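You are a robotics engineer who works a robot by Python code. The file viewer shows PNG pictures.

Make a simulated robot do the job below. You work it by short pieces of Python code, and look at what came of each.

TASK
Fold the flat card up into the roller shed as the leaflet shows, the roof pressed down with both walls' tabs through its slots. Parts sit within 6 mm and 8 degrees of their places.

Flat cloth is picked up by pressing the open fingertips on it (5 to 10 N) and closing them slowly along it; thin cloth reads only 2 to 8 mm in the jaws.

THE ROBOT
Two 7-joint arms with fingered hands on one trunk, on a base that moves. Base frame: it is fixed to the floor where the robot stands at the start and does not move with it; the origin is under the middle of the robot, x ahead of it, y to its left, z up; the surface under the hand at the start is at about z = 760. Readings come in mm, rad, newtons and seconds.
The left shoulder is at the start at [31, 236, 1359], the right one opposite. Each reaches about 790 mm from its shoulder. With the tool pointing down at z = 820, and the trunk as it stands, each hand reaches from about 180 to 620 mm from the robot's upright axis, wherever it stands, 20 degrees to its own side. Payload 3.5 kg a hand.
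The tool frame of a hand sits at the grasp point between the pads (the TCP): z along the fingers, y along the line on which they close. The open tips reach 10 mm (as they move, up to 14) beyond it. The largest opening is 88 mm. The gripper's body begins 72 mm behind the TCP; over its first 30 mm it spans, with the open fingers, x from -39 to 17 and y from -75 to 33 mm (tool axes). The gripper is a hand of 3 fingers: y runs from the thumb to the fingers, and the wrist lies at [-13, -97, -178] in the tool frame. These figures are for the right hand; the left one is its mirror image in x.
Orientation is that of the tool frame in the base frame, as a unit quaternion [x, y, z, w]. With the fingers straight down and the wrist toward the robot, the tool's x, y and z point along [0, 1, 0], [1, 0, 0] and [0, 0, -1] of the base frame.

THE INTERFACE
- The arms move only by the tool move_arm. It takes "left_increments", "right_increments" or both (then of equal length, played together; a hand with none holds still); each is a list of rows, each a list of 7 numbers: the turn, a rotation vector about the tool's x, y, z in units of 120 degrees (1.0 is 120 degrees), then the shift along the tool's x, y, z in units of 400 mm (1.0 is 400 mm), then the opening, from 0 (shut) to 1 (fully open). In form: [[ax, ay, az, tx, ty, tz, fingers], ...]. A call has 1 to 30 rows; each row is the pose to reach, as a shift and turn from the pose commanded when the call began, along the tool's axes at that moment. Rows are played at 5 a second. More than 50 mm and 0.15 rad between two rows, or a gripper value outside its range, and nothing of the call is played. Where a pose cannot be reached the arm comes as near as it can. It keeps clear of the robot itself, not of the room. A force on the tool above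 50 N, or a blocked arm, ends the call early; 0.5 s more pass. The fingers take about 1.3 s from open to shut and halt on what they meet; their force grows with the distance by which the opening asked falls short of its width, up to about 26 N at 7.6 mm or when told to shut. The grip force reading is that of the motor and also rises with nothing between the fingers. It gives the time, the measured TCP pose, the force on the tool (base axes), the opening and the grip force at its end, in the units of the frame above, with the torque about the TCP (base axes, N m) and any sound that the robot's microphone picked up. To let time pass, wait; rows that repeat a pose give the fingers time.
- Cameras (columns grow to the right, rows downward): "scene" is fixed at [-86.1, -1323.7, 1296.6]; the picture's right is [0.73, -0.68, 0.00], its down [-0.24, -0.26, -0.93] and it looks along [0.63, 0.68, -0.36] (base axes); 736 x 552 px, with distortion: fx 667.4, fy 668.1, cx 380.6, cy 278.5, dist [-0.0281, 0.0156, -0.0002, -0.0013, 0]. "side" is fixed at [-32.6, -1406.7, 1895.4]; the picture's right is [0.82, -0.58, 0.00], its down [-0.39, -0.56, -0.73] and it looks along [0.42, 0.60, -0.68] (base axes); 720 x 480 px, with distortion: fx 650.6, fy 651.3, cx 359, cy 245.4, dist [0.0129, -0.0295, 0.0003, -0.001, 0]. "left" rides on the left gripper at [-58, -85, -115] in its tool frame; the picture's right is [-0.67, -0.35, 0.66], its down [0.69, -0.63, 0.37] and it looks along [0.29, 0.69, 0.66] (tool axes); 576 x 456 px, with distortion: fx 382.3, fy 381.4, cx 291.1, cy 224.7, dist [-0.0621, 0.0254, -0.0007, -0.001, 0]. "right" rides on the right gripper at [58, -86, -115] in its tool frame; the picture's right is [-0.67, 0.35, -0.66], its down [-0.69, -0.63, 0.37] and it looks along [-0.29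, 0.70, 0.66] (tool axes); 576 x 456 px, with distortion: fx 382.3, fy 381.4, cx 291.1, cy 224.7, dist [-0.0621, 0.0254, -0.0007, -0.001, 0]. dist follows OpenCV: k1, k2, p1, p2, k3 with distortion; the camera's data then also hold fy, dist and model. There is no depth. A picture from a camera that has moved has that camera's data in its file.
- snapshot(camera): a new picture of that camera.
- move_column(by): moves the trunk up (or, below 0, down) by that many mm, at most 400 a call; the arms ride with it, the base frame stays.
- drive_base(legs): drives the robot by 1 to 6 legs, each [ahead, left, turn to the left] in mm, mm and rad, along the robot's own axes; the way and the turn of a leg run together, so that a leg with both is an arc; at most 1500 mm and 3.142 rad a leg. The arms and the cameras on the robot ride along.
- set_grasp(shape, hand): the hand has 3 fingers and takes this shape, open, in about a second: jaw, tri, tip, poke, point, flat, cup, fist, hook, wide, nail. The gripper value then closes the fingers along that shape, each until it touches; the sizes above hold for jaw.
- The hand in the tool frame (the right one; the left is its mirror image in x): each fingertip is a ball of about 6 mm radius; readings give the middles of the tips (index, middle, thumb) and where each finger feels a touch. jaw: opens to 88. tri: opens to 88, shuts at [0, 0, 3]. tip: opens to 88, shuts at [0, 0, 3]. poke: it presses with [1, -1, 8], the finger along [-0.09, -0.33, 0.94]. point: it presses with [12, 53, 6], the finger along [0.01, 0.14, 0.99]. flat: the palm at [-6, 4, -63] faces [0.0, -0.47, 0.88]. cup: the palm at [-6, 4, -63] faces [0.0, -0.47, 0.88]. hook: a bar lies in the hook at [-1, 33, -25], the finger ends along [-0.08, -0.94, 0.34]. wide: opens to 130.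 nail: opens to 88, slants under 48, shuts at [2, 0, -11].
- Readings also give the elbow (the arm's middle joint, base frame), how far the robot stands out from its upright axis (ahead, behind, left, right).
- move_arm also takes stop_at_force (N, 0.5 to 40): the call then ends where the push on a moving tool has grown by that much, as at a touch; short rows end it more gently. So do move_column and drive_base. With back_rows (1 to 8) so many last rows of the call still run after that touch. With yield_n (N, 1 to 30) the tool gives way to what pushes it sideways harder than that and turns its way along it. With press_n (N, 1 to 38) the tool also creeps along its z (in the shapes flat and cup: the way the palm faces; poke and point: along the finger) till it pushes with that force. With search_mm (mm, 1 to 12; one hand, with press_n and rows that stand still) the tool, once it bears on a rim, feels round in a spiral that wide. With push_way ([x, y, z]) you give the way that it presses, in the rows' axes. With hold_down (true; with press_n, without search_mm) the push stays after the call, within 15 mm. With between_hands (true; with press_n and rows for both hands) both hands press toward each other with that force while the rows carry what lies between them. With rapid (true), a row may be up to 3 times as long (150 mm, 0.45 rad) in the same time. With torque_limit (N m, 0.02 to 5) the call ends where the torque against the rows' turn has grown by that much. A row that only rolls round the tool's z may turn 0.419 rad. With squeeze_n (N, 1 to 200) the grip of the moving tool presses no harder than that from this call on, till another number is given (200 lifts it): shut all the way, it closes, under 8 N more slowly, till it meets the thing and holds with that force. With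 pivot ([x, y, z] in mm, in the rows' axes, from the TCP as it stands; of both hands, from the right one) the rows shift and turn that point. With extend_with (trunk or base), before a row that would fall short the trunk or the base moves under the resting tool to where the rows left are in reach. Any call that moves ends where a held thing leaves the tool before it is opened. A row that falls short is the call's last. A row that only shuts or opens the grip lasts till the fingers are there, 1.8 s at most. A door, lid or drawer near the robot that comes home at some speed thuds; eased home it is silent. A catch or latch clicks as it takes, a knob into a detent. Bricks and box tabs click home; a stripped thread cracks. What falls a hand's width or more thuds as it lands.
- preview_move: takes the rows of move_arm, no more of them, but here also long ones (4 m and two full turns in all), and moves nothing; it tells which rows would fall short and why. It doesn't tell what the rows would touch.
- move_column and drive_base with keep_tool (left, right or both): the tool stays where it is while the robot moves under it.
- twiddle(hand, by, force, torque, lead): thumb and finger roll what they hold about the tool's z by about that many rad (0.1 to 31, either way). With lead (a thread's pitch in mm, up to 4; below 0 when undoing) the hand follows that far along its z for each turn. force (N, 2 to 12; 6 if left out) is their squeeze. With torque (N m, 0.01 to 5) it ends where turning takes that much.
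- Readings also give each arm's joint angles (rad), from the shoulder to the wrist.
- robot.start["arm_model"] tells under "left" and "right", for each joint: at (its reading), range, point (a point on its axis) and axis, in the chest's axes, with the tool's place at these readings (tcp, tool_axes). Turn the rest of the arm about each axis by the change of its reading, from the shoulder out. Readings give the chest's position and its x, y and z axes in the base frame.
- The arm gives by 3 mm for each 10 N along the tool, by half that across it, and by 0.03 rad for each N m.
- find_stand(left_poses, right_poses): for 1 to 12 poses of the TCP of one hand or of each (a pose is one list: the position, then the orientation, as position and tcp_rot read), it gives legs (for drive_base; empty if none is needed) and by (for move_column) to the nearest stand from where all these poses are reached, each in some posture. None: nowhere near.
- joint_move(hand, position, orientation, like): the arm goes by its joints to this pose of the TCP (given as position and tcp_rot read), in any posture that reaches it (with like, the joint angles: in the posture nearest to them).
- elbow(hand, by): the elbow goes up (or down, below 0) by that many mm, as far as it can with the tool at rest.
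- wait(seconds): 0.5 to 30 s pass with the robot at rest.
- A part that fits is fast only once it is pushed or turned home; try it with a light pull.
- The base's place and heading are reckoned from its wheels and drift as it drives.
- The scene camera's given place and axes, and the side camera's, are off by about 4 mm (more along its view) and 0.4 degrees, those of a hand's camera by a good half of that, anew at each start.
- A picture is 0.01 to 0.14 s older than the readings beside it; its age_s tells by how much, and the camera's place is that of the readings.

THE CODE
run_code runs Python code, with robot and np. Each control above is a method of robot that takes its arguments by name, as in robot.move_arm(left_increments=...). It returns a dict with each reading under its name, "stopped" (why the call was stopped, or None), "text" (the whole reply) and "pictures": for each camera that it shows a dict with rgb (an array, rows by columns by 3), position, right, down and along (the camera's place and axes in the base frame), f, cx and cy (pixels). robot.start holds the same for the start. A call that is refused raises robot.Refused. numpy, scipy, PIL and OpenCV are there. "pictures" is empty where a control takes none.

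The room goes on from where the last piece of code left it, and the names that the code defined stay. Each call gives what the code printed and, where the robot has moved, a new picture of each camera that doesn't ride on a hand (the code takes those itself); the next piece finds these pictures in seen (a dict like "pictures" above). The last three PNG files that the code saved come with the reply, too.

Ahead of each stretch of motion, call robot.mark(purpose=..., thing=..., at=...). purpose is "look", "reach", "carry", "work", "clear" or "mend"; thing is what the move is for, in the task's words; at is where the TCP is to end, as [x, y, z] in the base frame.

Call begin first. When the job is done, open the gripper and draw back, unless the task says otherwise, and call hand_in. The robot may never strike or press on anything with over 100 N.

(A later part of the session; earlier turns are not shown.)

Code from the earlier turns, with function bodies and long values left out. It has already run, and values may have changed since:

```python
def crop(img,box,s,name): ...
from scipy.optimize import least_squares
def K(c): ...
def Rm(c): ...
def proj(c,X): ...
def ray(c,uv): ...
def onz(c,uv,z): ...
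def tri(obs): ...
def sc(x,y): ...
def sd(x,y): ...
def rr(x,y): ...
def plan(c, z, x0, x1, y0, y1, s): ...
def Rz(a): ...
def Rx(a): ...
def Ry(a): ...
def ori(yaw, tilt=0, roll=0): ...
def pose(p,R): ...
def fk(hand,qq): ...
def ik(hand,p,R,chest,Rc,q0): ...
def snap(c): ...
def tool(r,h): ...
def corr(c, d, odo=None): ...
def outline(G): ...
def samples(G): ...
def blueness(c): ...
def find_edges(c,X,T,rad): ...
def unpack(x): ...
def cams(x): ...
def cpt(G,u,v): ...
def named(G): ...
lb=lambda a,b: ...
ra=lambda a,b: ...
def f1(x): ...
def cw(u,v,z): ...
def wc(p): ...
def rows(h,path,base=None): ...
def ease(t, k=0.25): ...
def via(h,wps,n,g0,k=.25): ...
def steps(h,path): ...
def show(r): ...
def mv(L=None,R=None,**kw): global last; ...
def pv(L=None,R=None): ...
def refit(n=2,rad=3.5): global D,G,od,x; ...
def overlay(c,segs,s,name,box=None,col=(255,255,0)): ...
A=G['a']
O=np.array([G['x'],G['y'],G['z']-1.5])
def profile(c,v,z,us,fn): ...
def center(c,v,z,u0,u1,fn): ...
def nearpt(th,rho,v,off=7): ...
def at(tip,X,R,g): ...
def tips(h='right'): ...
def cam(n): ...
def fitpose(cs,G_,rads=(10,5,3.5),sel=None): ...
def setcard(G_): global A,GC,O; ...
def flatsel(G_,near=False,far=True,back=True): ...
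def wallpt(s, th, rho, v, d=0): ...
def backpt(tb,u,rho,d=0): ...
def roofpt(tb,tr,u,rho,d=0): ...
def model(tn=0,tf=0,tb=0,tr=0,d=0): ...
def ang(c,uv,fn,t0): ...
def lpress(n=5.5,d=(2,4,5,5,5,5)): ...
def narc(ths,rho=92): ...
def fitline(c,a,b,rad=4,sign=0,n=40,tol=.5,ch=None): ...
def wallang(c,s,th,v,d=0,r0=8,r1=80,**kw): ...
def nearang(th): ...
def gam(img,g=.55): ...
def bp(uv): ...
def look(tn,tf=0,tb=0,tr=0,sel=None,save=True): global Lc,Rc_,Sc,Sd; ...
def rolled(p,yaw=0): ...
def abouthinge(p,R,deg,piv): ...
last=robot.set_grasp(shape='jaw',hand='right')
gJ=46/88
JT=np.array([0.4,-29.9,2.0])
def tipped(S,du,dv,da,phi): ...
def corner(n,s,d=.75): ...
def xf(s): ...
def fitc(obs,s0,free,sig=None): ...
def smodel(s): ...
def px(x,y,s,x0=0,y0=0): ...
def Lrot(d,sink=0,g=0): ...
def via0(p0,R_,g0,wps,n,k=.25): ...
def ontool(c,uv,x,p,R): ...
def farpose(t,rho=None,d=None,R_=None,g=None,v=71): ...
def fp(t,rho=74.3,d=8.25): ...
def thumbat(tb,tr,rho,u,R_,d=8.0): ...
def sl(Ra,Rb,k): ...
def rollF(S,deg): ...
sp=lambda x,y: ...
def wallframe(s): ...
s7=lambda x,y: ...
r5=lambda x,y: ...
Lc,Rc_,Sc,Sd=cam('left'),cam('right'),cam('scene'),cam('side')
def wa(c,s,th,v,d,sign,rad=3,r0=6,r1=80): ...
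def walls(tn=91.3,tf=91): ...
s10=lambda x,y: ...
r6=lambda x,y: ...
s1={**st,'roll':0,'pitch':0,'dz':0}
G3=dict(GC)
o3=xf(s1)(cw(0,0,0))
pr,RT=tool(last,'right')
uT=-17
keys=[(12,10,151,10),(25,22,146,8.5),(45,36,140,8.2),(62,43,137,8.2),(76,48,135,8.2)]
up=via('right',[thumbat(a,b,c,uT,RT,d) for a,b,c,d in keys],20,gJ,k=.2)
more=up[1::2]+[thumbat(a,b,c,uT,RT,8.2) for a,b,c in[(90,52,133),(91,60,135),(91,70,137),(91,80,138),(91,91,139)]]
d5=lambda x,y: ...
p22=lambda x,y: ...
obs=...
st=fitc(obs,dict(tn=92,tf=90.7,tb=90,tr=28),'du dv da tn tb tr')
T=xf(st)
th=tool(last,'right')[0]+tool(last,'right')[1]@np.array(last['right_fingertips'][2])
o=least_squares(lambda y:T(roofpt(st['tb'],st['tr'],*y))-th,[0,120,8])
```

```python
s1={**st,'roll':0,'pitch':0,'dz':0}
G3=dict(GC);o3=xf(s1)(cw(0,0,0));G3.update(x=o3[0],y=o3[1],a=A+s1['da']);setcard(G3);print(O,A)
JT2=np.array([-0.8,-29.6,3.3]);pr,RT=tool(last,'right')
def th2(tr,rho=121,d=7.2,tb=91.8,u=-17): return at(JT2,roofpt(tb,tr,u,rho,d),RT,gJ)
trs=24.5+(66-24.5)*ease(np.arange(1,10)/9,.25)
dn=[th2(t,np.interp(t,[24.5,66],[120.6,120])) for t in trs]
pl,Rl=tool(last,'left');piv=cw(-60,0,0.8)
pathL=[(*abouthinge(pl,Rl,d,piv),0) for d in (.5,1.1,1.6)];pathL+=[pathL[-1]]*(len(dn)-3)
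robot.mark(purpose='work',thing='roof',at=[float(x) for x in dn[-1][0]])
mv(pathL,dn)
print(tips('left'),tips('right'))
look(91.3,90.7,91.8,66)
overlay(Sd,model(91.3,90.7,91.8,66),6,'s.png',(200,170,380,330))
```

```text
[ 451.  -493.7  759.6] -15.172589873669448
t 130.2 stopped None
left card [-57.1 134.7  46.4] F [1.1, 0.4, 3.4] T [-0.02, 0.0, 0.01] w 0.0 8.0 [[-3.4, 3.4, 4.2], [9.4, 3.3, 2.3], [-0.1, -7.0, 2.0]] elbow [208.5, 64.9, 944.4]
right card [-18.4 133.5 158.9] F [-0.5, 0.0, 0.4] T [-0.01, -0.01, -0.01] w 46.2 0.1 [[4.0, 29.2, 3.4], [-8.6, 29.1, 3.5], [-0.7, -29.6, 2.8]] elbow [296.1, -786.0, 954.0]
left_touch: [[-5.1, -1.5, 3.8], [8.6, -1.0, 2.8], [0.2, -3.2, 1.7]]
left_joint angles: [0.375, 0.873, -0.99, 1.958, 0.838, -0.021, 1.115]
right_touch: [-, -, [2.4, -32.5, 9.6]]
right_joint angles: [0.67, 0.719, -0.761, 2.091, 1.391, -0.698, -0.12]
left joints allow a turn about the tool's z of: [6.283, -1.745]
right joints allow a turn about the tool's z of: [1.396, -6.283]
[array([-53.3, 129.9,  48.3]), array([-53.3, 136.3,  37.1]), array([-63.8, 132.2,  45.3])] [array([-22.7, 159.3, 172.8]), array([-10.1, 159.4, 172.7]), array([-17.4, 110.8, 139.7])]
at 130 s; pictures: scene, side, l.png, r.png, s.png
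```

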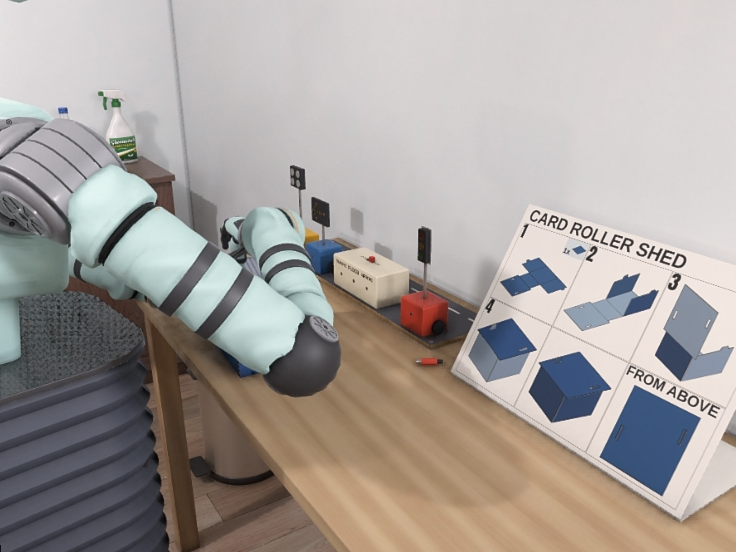

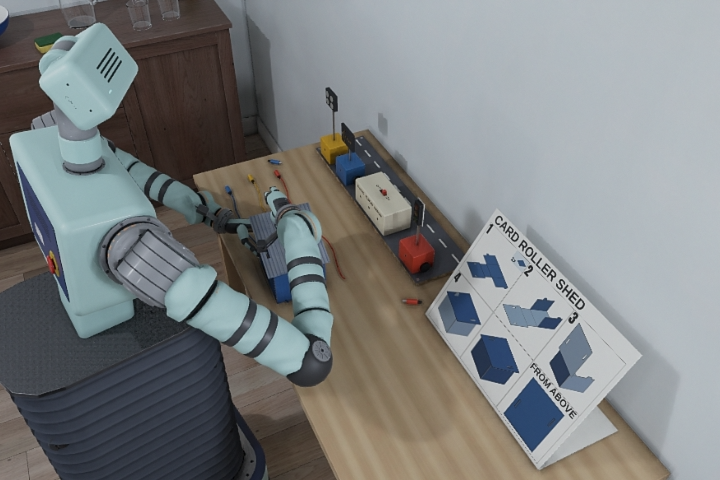

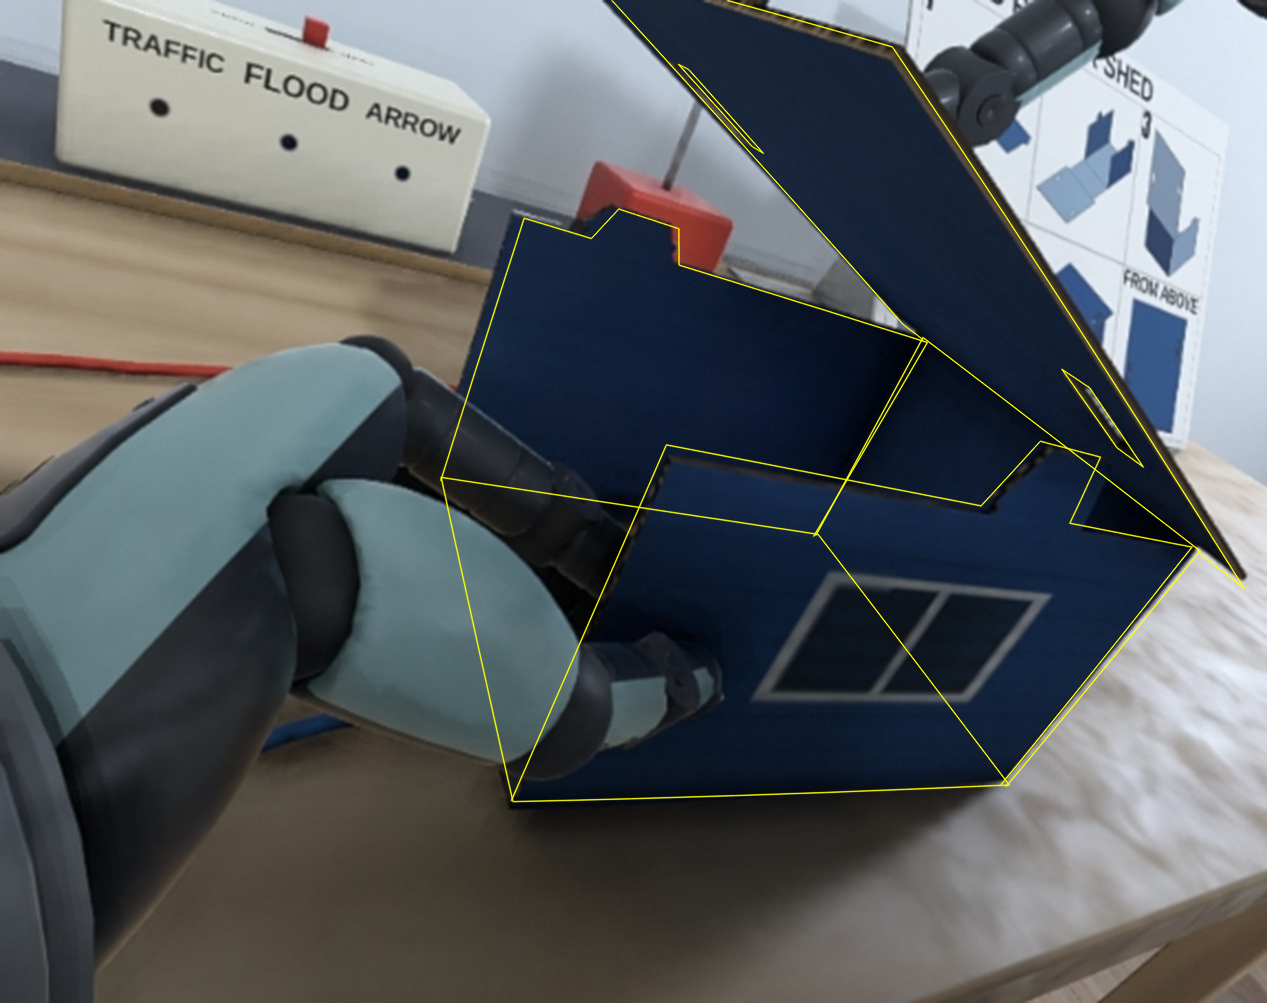

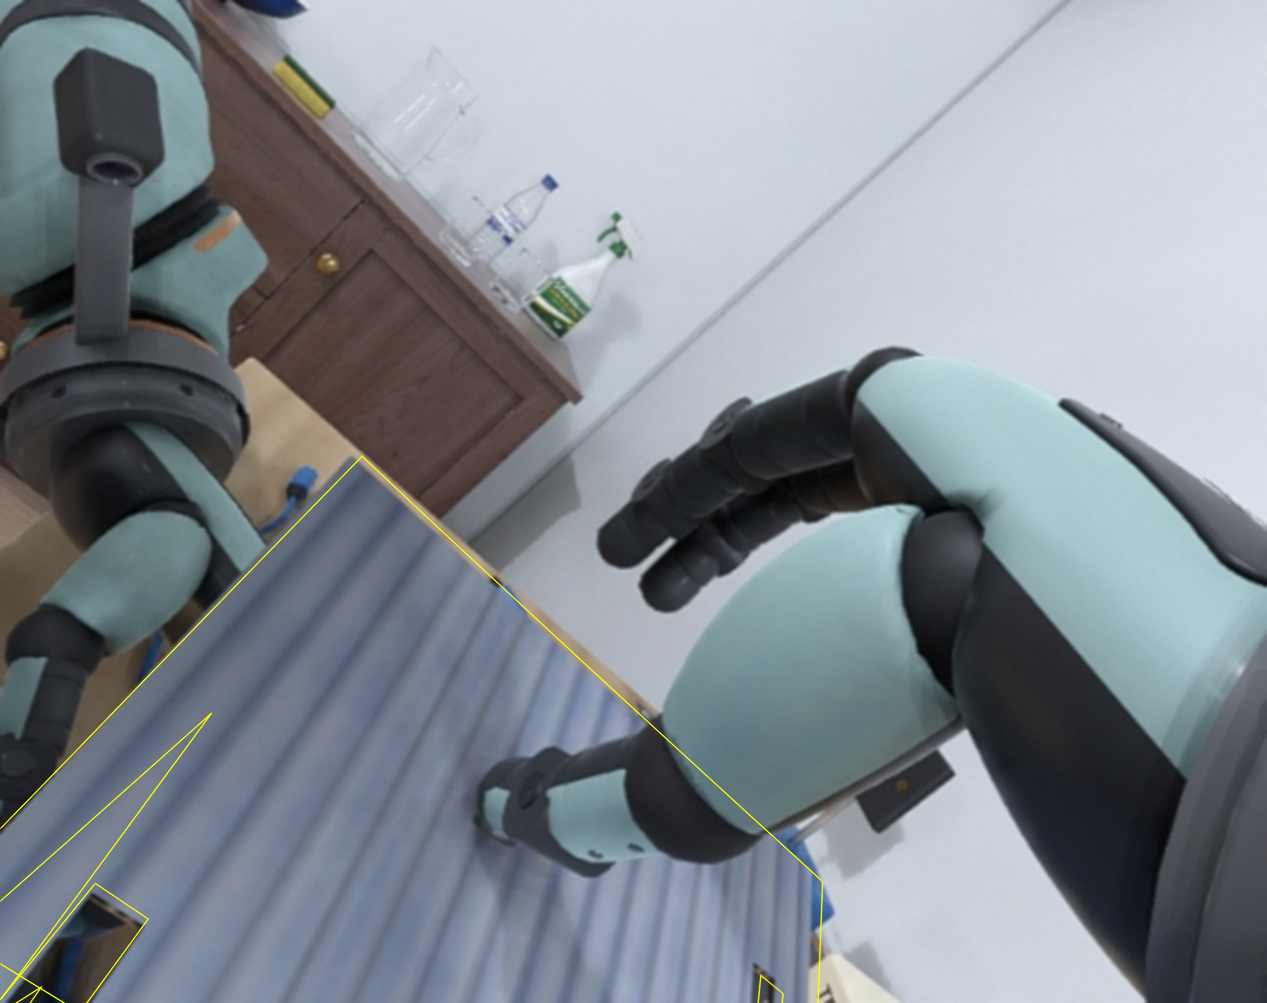

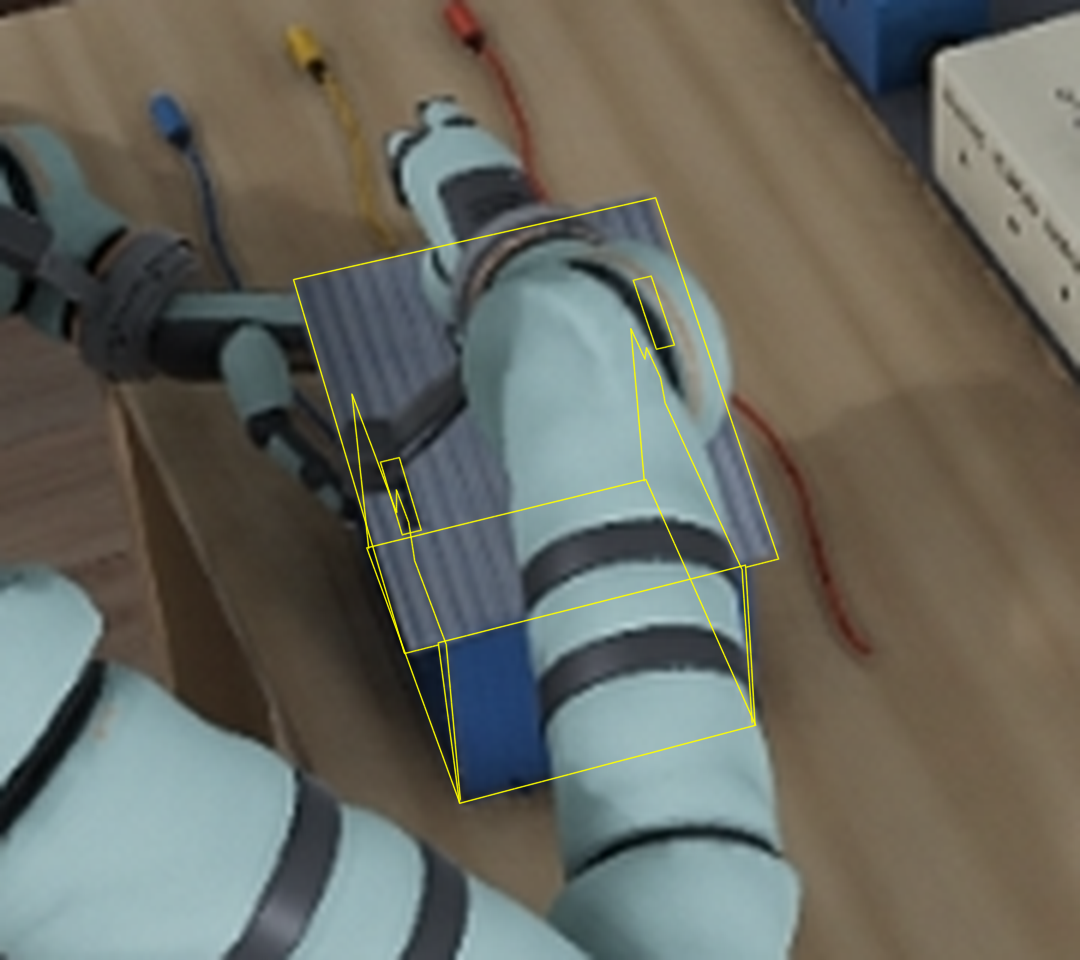

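```python
Lprev=Lc;Lc=cam('left')
crop(gam(Lc['rgb'],.5),(430,150,576,280),8,'l.png');crop(gam(Lc['rgb'],.5),(210,180,350,385),5,'s.png');crop(gam(Rc_['rgb'],.5),(0,370,100,456),9,'r.png')
```

```text
at 130 s; pictures: l.png, s.png, r.png
```

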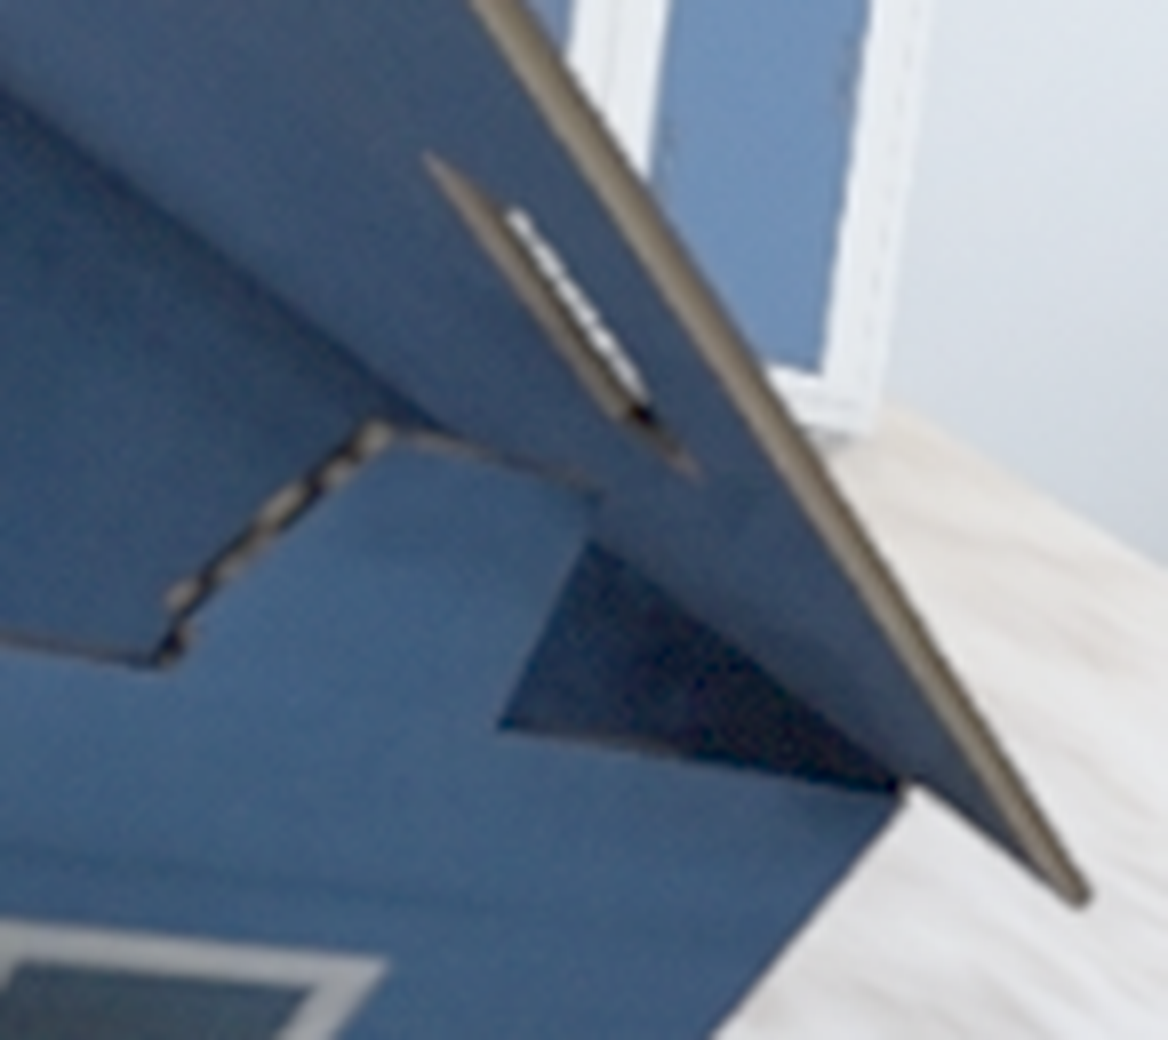

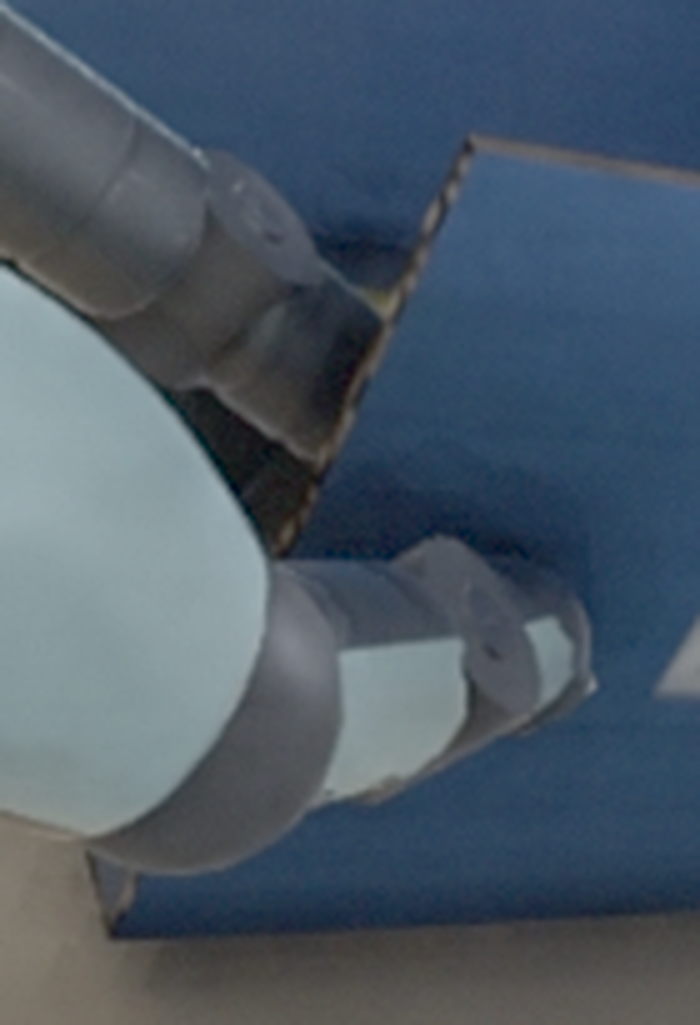

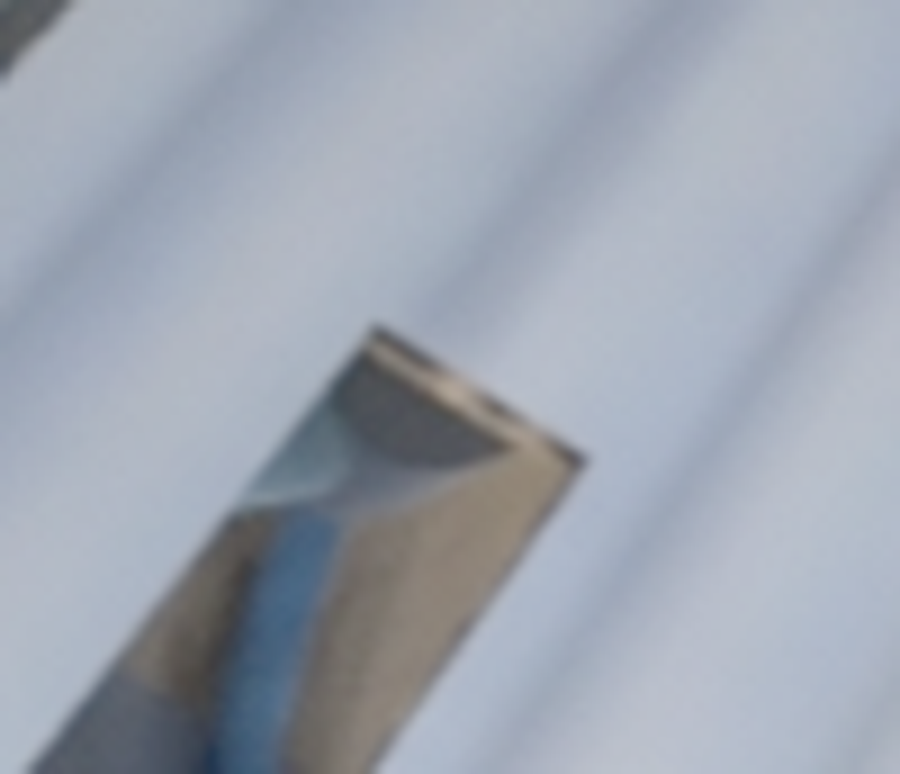

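```python
_corner=corner
def corner(n,s,d=.75):
    if n[0]=='s':
        sg=-1 if n[1]=='n' else 1;vv=GC['ns'] if sg<0 else GC['fs']
        return roofpt(s['tb'],s['tr'],sg*(GC['su']+(GC['sw']/2)*(1 if n[3]=='o' else -1)),vv+(GC['sl']/2)*(1 if n[2]=='F' else -1),d)
    return _corner(n,s,d)
l8=lambda x,y:px(x,y,8,430,150);l5=lambda x,y:px(x,y,5,210,180);r9=lambda x,y:px(x,y,9,0,370);d6=lambda x,y:px(x,y,6,200,170)
obsL=[(Lc,'ntF',l8(378,432)),(Lc,'ntB',l8(600,497)),(Lc,'nbB',l8(498,728),1.6),(Lc,'nBT',l8(905,800),1.6),(Lc,'rnC',l8(1087,902)),(Lc,'snFi',l8(422,148),0),(Lc,'snBo',l8(700,480),0),
(Lc,'nFT',l5(473,141)),(Lc,'nFB',l5(111,938),1.6),(Lc,'rnE',p22(897,48)),(Lc,'bnB',p22(1009,785),1.6)]
obsO=[(Rc_,'rnE',p22(354,458),1.6),(Rc_,'snFo',r9(376,321),1.6),(Rc_,'snFi',r9(590,460),1.6),(Sd,'rnE',d6(294,281),1.6),(Sd,'rfE',d6(655,199),1.6),(Sd,'rnC',d6(402,654),1.6),(Sd,'rfC',d6(776,560),1.6),(Sd,'bnB',d6(460,803),1.6)]
s0=dict(tn=91,tf=90.7,tb=91.8,tr=66)
sa=fitc(obsL,s0,'du dv dz da tn tb tr',dict(dz=1))
sb=fitc(obsL+obsO,s0,'du dv dz da tn tb tr',dict(dz=1))
sc=fitc(obsL,s0,'du dv dz da roll pitch tn tb tr',dict(dz=1,roll=.5,pitch=.5))
```

```text
{'du': -0.52, 'dv': 0.69, 'dz': 0.29, 'da': 0.82, 'tn': 89.61, 'tb': 91.26, 'tr': 66.92}
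[('ntF', [0.4, -0.1]), ('ntB', [-0.3, -1.4]), ('nbB', [-1.4, 0.5]), ('nBT', [2.5, 1.3]), ('rnC', [-0.5, 1.6]), ('snFi', [-1.0, -0.7]), ('snBo', [1.0, 1.3]), ('nFT', [0.7, -1.0]), ('nFB', [-0.2, 0.5]), ('rnE', [0.1, 0.1]), ('bnB', [-1.7, -1.5])]
{'du': -0.32, 'dv': 0.41, 'dz': -0.01, 'da': 0.63, 'tn': 89.74, 'tb': 90.67, 'tr': 67.76}
[('ntF', [0.0, 0.2]), ('ntB', [-0.6, -1.0]), ('nbB', [-1.6, 0.9]), ('nBT', [2.4, 1.8]), ('rnC', [0.6, 2.4]), ('snFi', [-0.2, 1.1]), ('snBo', [1.9, 2.6]), ('nFT', [0.7, -0.8]), ('nFB', [0.1, 0.4]), ('rnE', [0.3, 5.2]), ('bnB', [-1.4, -0.9]), ('rnE', [1.4, -0.9]), ('snFo', [0.9, -0.4]), ('snFi', [1.7, 0.2]), ('rnE', [-0.3, 0.1]), ('rfE', [-0.2, -0.2]), ('rnC', [1.0, -0.1]), ('rfC', [0.8, -0.7]), ('bnB', [0.4, 0.2])]
{'du': -0.28, 'dv': 0.28, 'dz': -0.04, 'da': 0.7, 'roll': -0.29, 'pitch': -0.24, 'tn': 89.27, 'tb': 90.77, 'tr': 67.25}
[('ntF', [0.2, -0.0]), ('ntB', [-0.3, -1.4]), ('nbB', [-1.4, 0.5]), ('nBT', [2.9, 1.1]), ('rnC', [-0.1, 0.7]), ('snFi', [-0.9, -1.3]), ('snBo', [1.2, 0.5]), ('nFT', [0.2, -0.3]), ('nFB', [0.3, 0.5]), ('rnE', [0.0, 0.1]), ('bnB', [-1.0, -1.7])]
at 130 s; pictures: none, as the robot has not moved
```

```python
s1={**sb,'roll':0,'pitch':0,'dz':0}
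G3=dict(GC);o3=xf(s1)(cw(0,0,0));G3.update(x=o3[0],y=o3[1],a=A+s1['da']);setcard(G3);print(O,A)
pl,Rl=tool(last,'left');piv=cw(-60,0,0.8);print(wc(pl))
pathL=[(*abouthinge(pl,Rl,-d,piv),0) for d in (.7,1.4)]
robot.mark(purpose='work',thing='near side wall',at=[float(x) for x in pathL[-1][0]])
mv(L=pathL)
look(91.3,90.7,91,67.3)
crop(gam(Lc['rgb'],.5),(430,150,576,280),8,'l.png');crop(gam(Lc['rgb'],.5),(210,180,350,385),5,'s.png');overlay(Lc,model(91.3,90.7,91,67.3,d=.75),2.2,'r.png')
```

```text
[ 452.4 -493.   759.6] -14.540431578282597
[-56.7 134.3  46.4]
t 130.8 stopped None
left card [-58.4 134.3  46.2] F [-0.2, 0.3, 3.6] T [-0.03, 0.0, 0.0] w 0.0 7.5 [[-3.4, 3.4, 4.2], [9.4, 3.3, 2.3], [-0.1, -7.0, 2.0]] elbow [209.4, 65.1, 947.7]
right card [-18.  132.4 158.9] F [-0.5, 0.3, 0.1] T [-0.01, -0.03, -0.01] w 45.1 0.0 [[4.0, 29.2, 3.4], [-8.6, 29.1, 3.5], [-0.4, -28.7, 1.9]] elbow [296.1, -786.0, 954.0]
left_touch: [[-4.2, -0.9, 2.2], [8.6, -1.5, 3.1], [0.4, -3.0, 1.9]]
left_joint angles: [0.382, 0.874, -0.988, 1.96, 0.857, -0.049, 1.136]
right_touch: [-, -, [2.6, -33.6, 9.7]]
right_joint angles: [0.67, 0.719, -0.761, 2.091, 1.391, -0.698, -0.12]
left joints allow a turn about the tool's z of: [6.283, -1.745]
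at 131 s; pictures: scene, side, l.png, s.png, r.png
```

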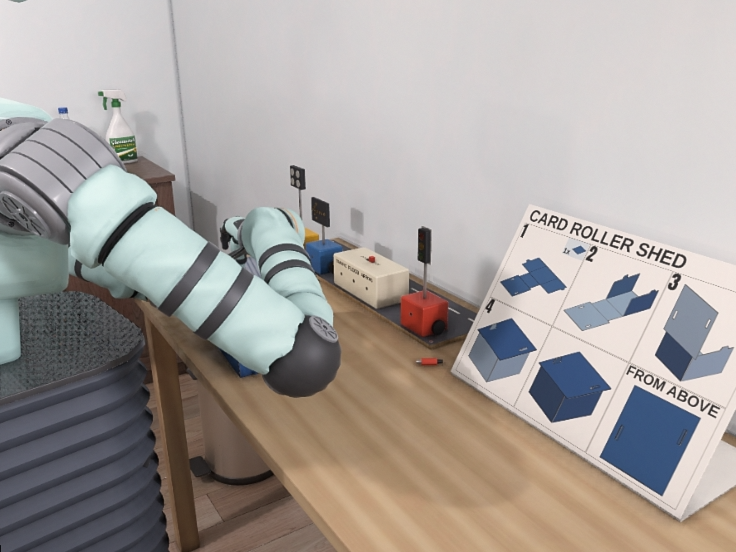

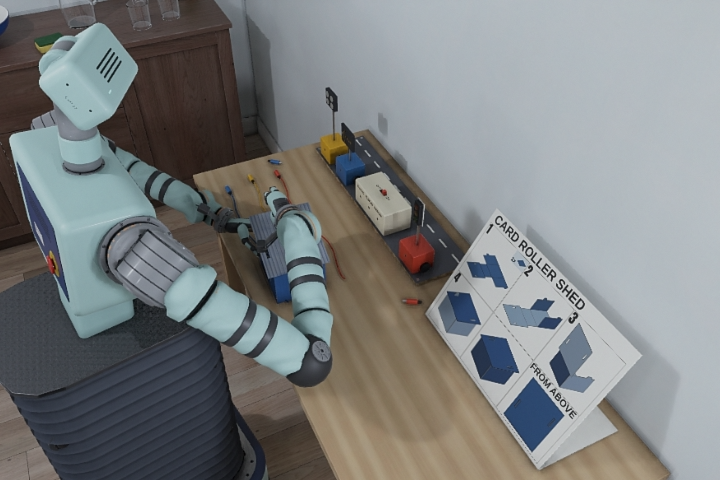

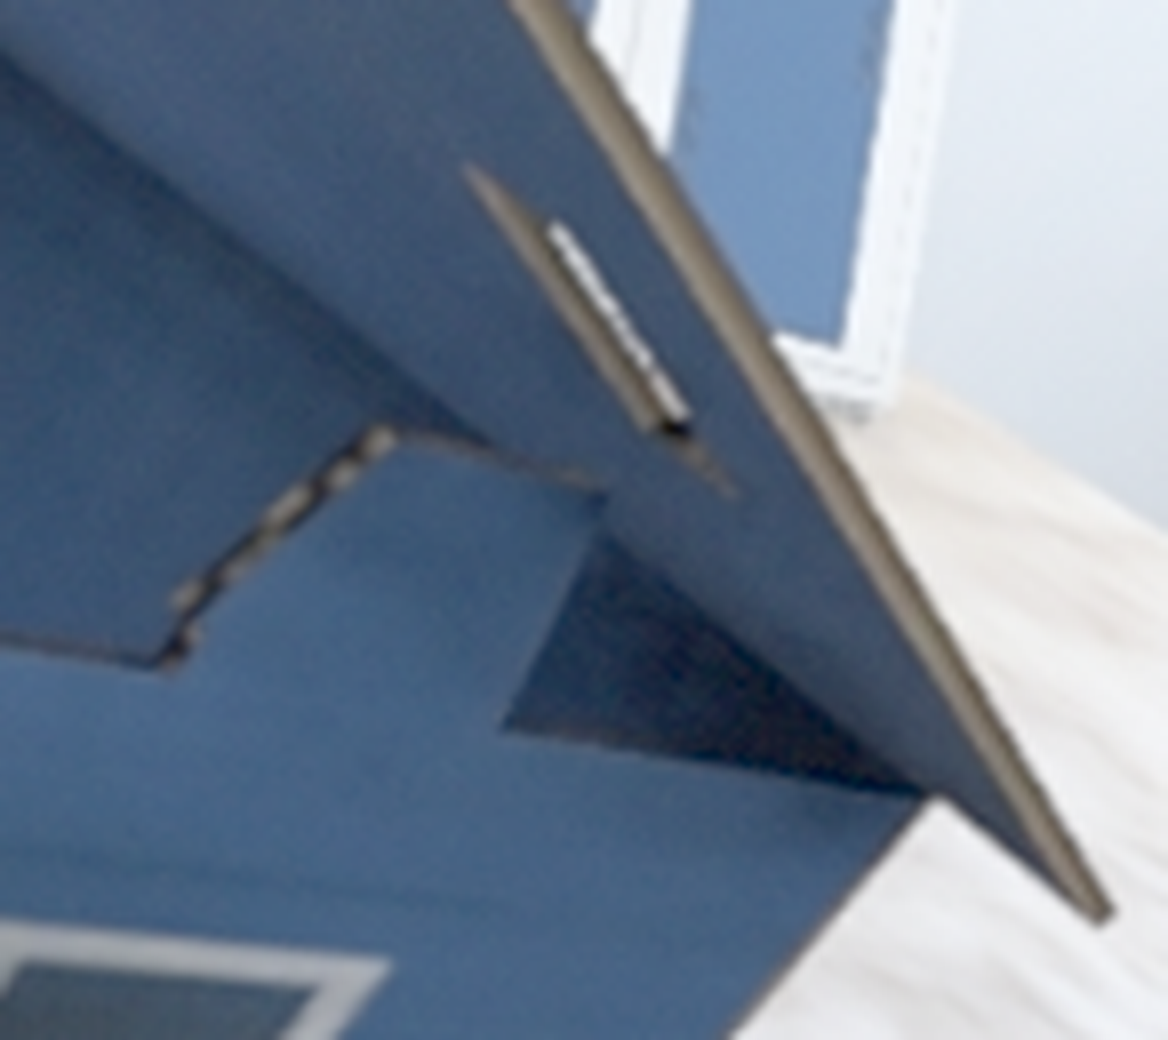

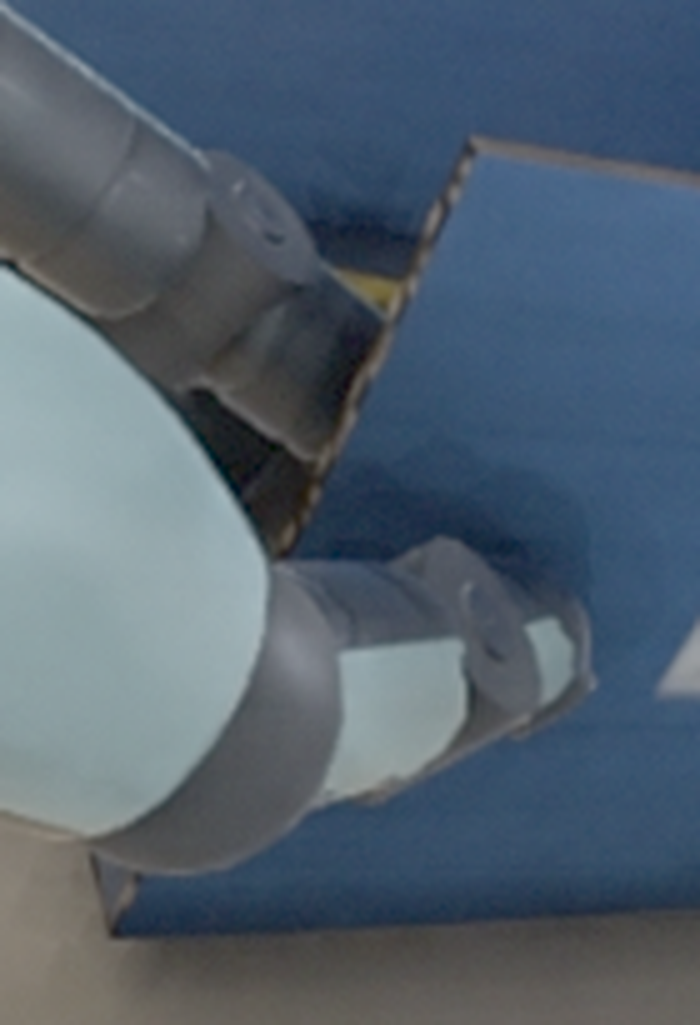

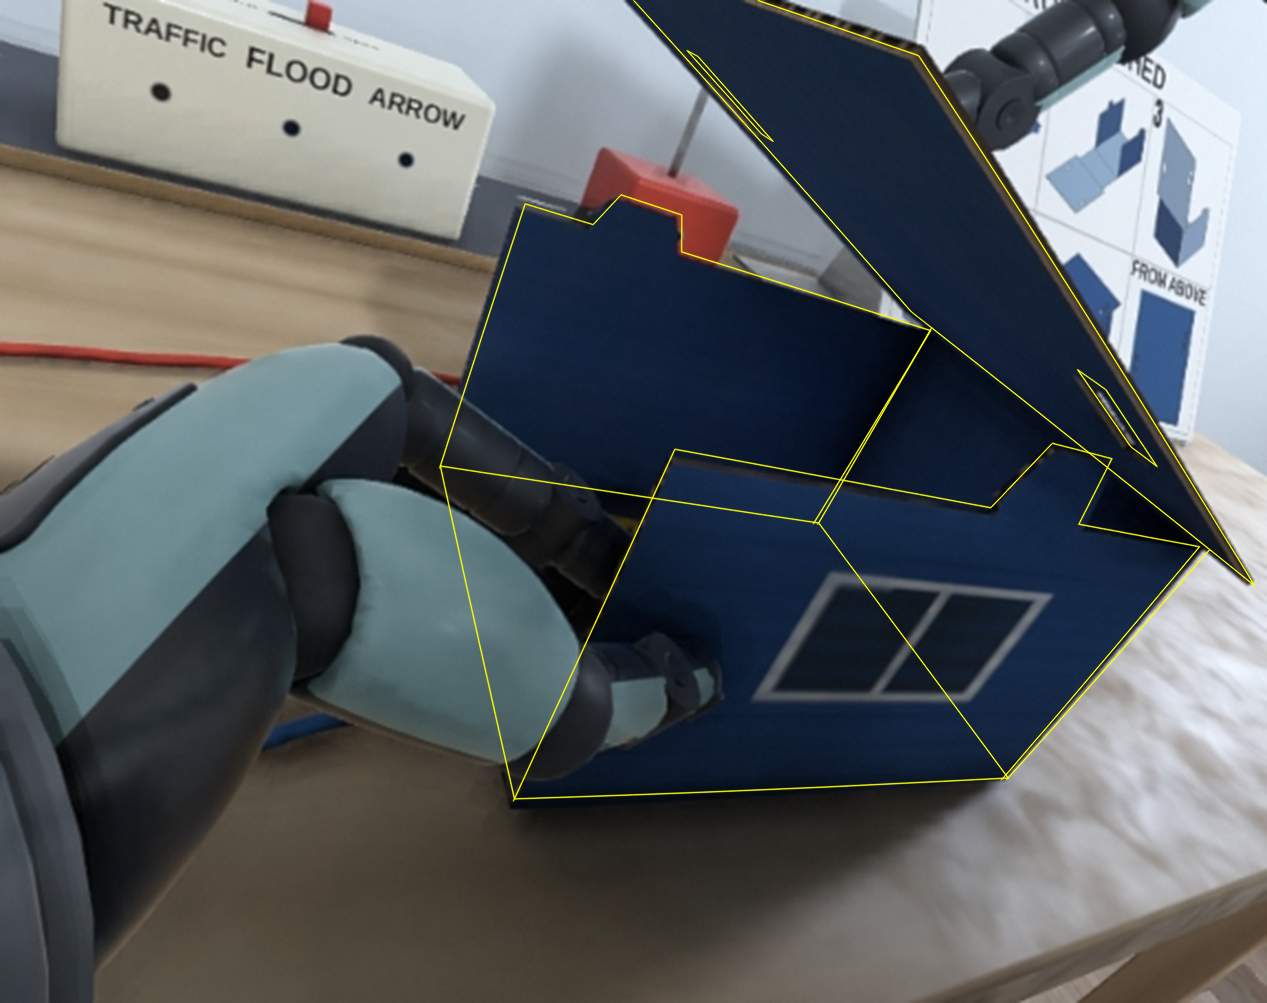

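```python
obsL=[(Lc,'ntF',l8(382,433)),(Lc,'ntB',l8(604,496)),(Lc,'nbB',l8(503,730),1.6),(Lc,'rnC',l8(1110,920)),(Lc,'snFi',l8(462,160),0),(Lc,'snBo',l8(741,500),0),
(Lc,'nFT',l5(476,141)),(Lc,'nFB',l5(113,937),1.6),(Lc,'rnE',p22(922,50)),(Lc,'bnB',p22(1011,783),1.6)]
s0=dict(tn=91,tf=90.7,tb=91,tr=67.3)
sa=fitc(obsL,s0,'du dv dz da tn tb tr',dict(dz=1))
sc=fitc(obsL,s0,'du dv dz da roll pitch tn tb tr',dict(dz=1,roll=.5,pitch=.5))
th=tool(last,'right')[0]+tool(last,'right')[1]@np.array(last['right_fingertips'][2]);T=xf(sa)
print('thumb on roof',least_squares(lambda y:T(roofpt(sa['tb'],sa['tr'],*y))-th,[0,120,8]).x)
overlay(Sd,smodel(sa),6,'s.png',(200,170,380,330));overlay(Rc_,smodel(sa),2,'r.png')
```

```text
{'du': -0.43, 'dv': 0.5, 'dz': -0.68, 'da': 0.19, 'tn': 90.71, 'tb': 91.21, 'tr': 66.62}
[('ntF', [0.9, 0.1]), ('ntB', [0.2, -1.0]), ('nbB', [-1.3, 0.4]), ('rnC', [-0.2, 2.1]), ('snFi', [0.0, -0.4]), ('snBo', [0.7, 1.2]), ('nFT', [0.8, -0.5]), ('nFB', [-0.3, 0.2]), ('rnE', [-0.2, -0.1]), ('bnB', [-2.4, -1.1])]
{'du': -0.31, 'dv': 0.14, 'dz': -0.98, 'da': 0.02, 'roll': -0.61, 'pitch': -0.15, 'tn': 90.2, 'tb': 90.42, 'tr': 67.28}
[('ntF', [0.6, 0.2]), ('ntB', [0.1, -0.9]), ('nbB', [-1.3, 0.6]), ('rnC', [0.3, 1.2]), ('snFi', [-0.0, -1.1]), ('snBo', [0.8, 0.3]), ('nFT', [0.3, -0.1]), ('nFB', [0.2, 0.2]), ('rnE', [-0.3, -0.0]), ('bnB', [-1.8, -0.9])]
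thumb on roof [-17.3 120.1  10.6]
at 131 s; pictures: s.png, r.png
```

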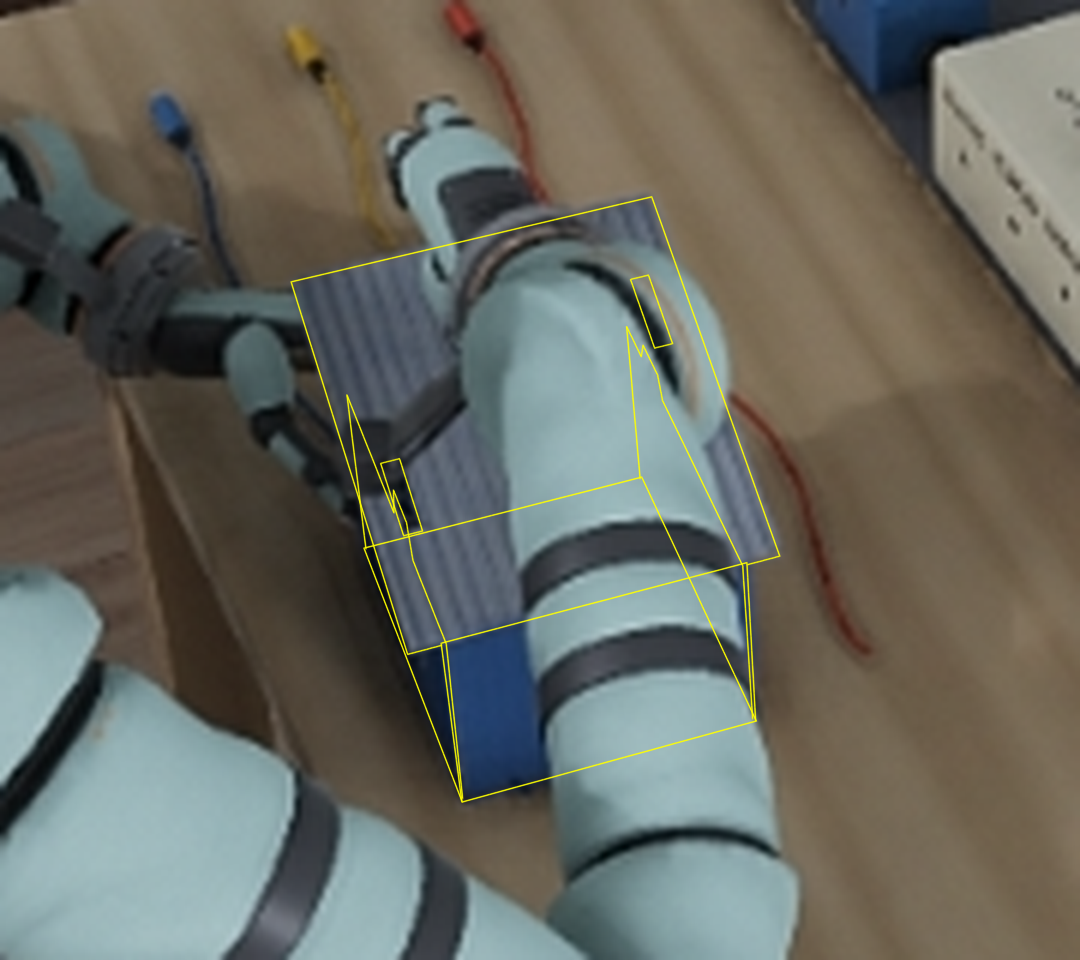

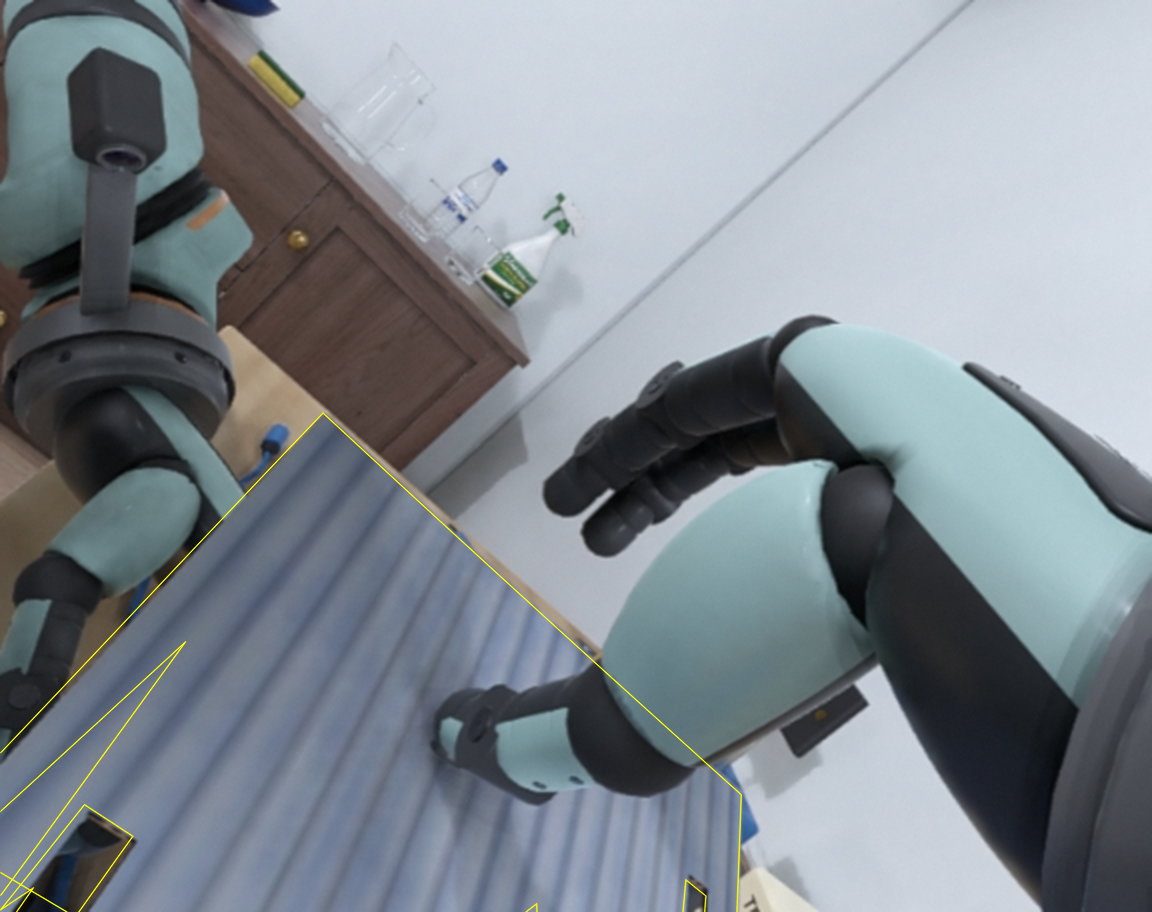

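```python
pr,RT=tool(last,'right');JT2=np.array(last['right_fingertips'][2])
s1={**sa,'roll':0,'pitch':0,'dz':0}
G3=dict(GC);o3=xf(s1)(cw(0,0,0));G3.update(x=o3[0],y=o3[1],a=A+s1['da']);setcard(G3)
o=least_squares(lambda y:roofpt(91.2,66.6,*y)-(pr+RT@JT2),[0,120,8]).x;print(o)
dn=[th2(t,np.interp(t,[66.6,90],[o[1],o[1]+.5]),d=o[2],tb=91.2,u=o[0]) for t in np.linspace(66.6,90,13)[1:]]
robot.mark(purpose='work',thing='roof',at=[float(x) for x in dn[-1][0]])
mv(R=dn,stop_at_force=2.5)
print(tips('right'))
look(90.6,90.7,91.2,86)
crop(gam(Lc['rgb'],.55),(0,0,576,456),2.2,'l.png');crop(gam(Rc_['rgb'],.8),(0,0,576,456),2.2,'r.png');crop(gam(Sd['rgb'],.8),(220,190,360,320),8,'s.png')
```

```text
[-17.3 119.8   9.9]
t 133.9 stopped stopped in row 12 (right hand): the force on the tool changed by as much as was asked; the commanded pose now lies on the row's line, as far along as the tool got
left card [-57.9 134.3  46.3] F [-0.3, 0.7, 3.7] T [-0.01, 0.02, -0.02] w 0.0 7.8 [[-3.4, 3.4, 4.2], [9.2, 3.0, 4.0], [-0.1, -7.0, 2.0]] elbow [209.4, 65.1, 947.7]
right card [-16.1 144.4 116.1] F [0.3, -0.1, 1.1] T [-0.03, 0.05, -0.01] w 46.1 0.0 [[4.0, 29.2, 3.4], [-8.6, 29.1, 3.5], [0.2, -29.5, 3.2]] elbow [289.7, -772.7, 938.0]
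left_touch: [[-5.7, -0.8, 2.9], [8.8, -0.5, 2.7], [0.4, -2.3, 3.5]]
left_joint angles: [0.384, 0.876, -0.988, 1.962, 0.859, -0.049, 1.136]
right_touch: [-, -, [2.7, -32.7, 9.5]]
right_joint angles: [0.637, 0.66, -0.824, 1.977, 1.393, -0.62, -0.276]
right joints allow a turn about the tool's z of: [1.222, -6.283]
stopped in row 12 (right hand): the force on the tool changed by as much as was asked; the commanded pose now lies on the row's line, as far along as the tool got
[array([-20. , 170.3, 130. ]), array([ -7.4, 170.2, 129.9]), array([-16.5, 122. ,  96.6])]
at 134 s; pictures: scene, side, l.png, r.png, s.png
```

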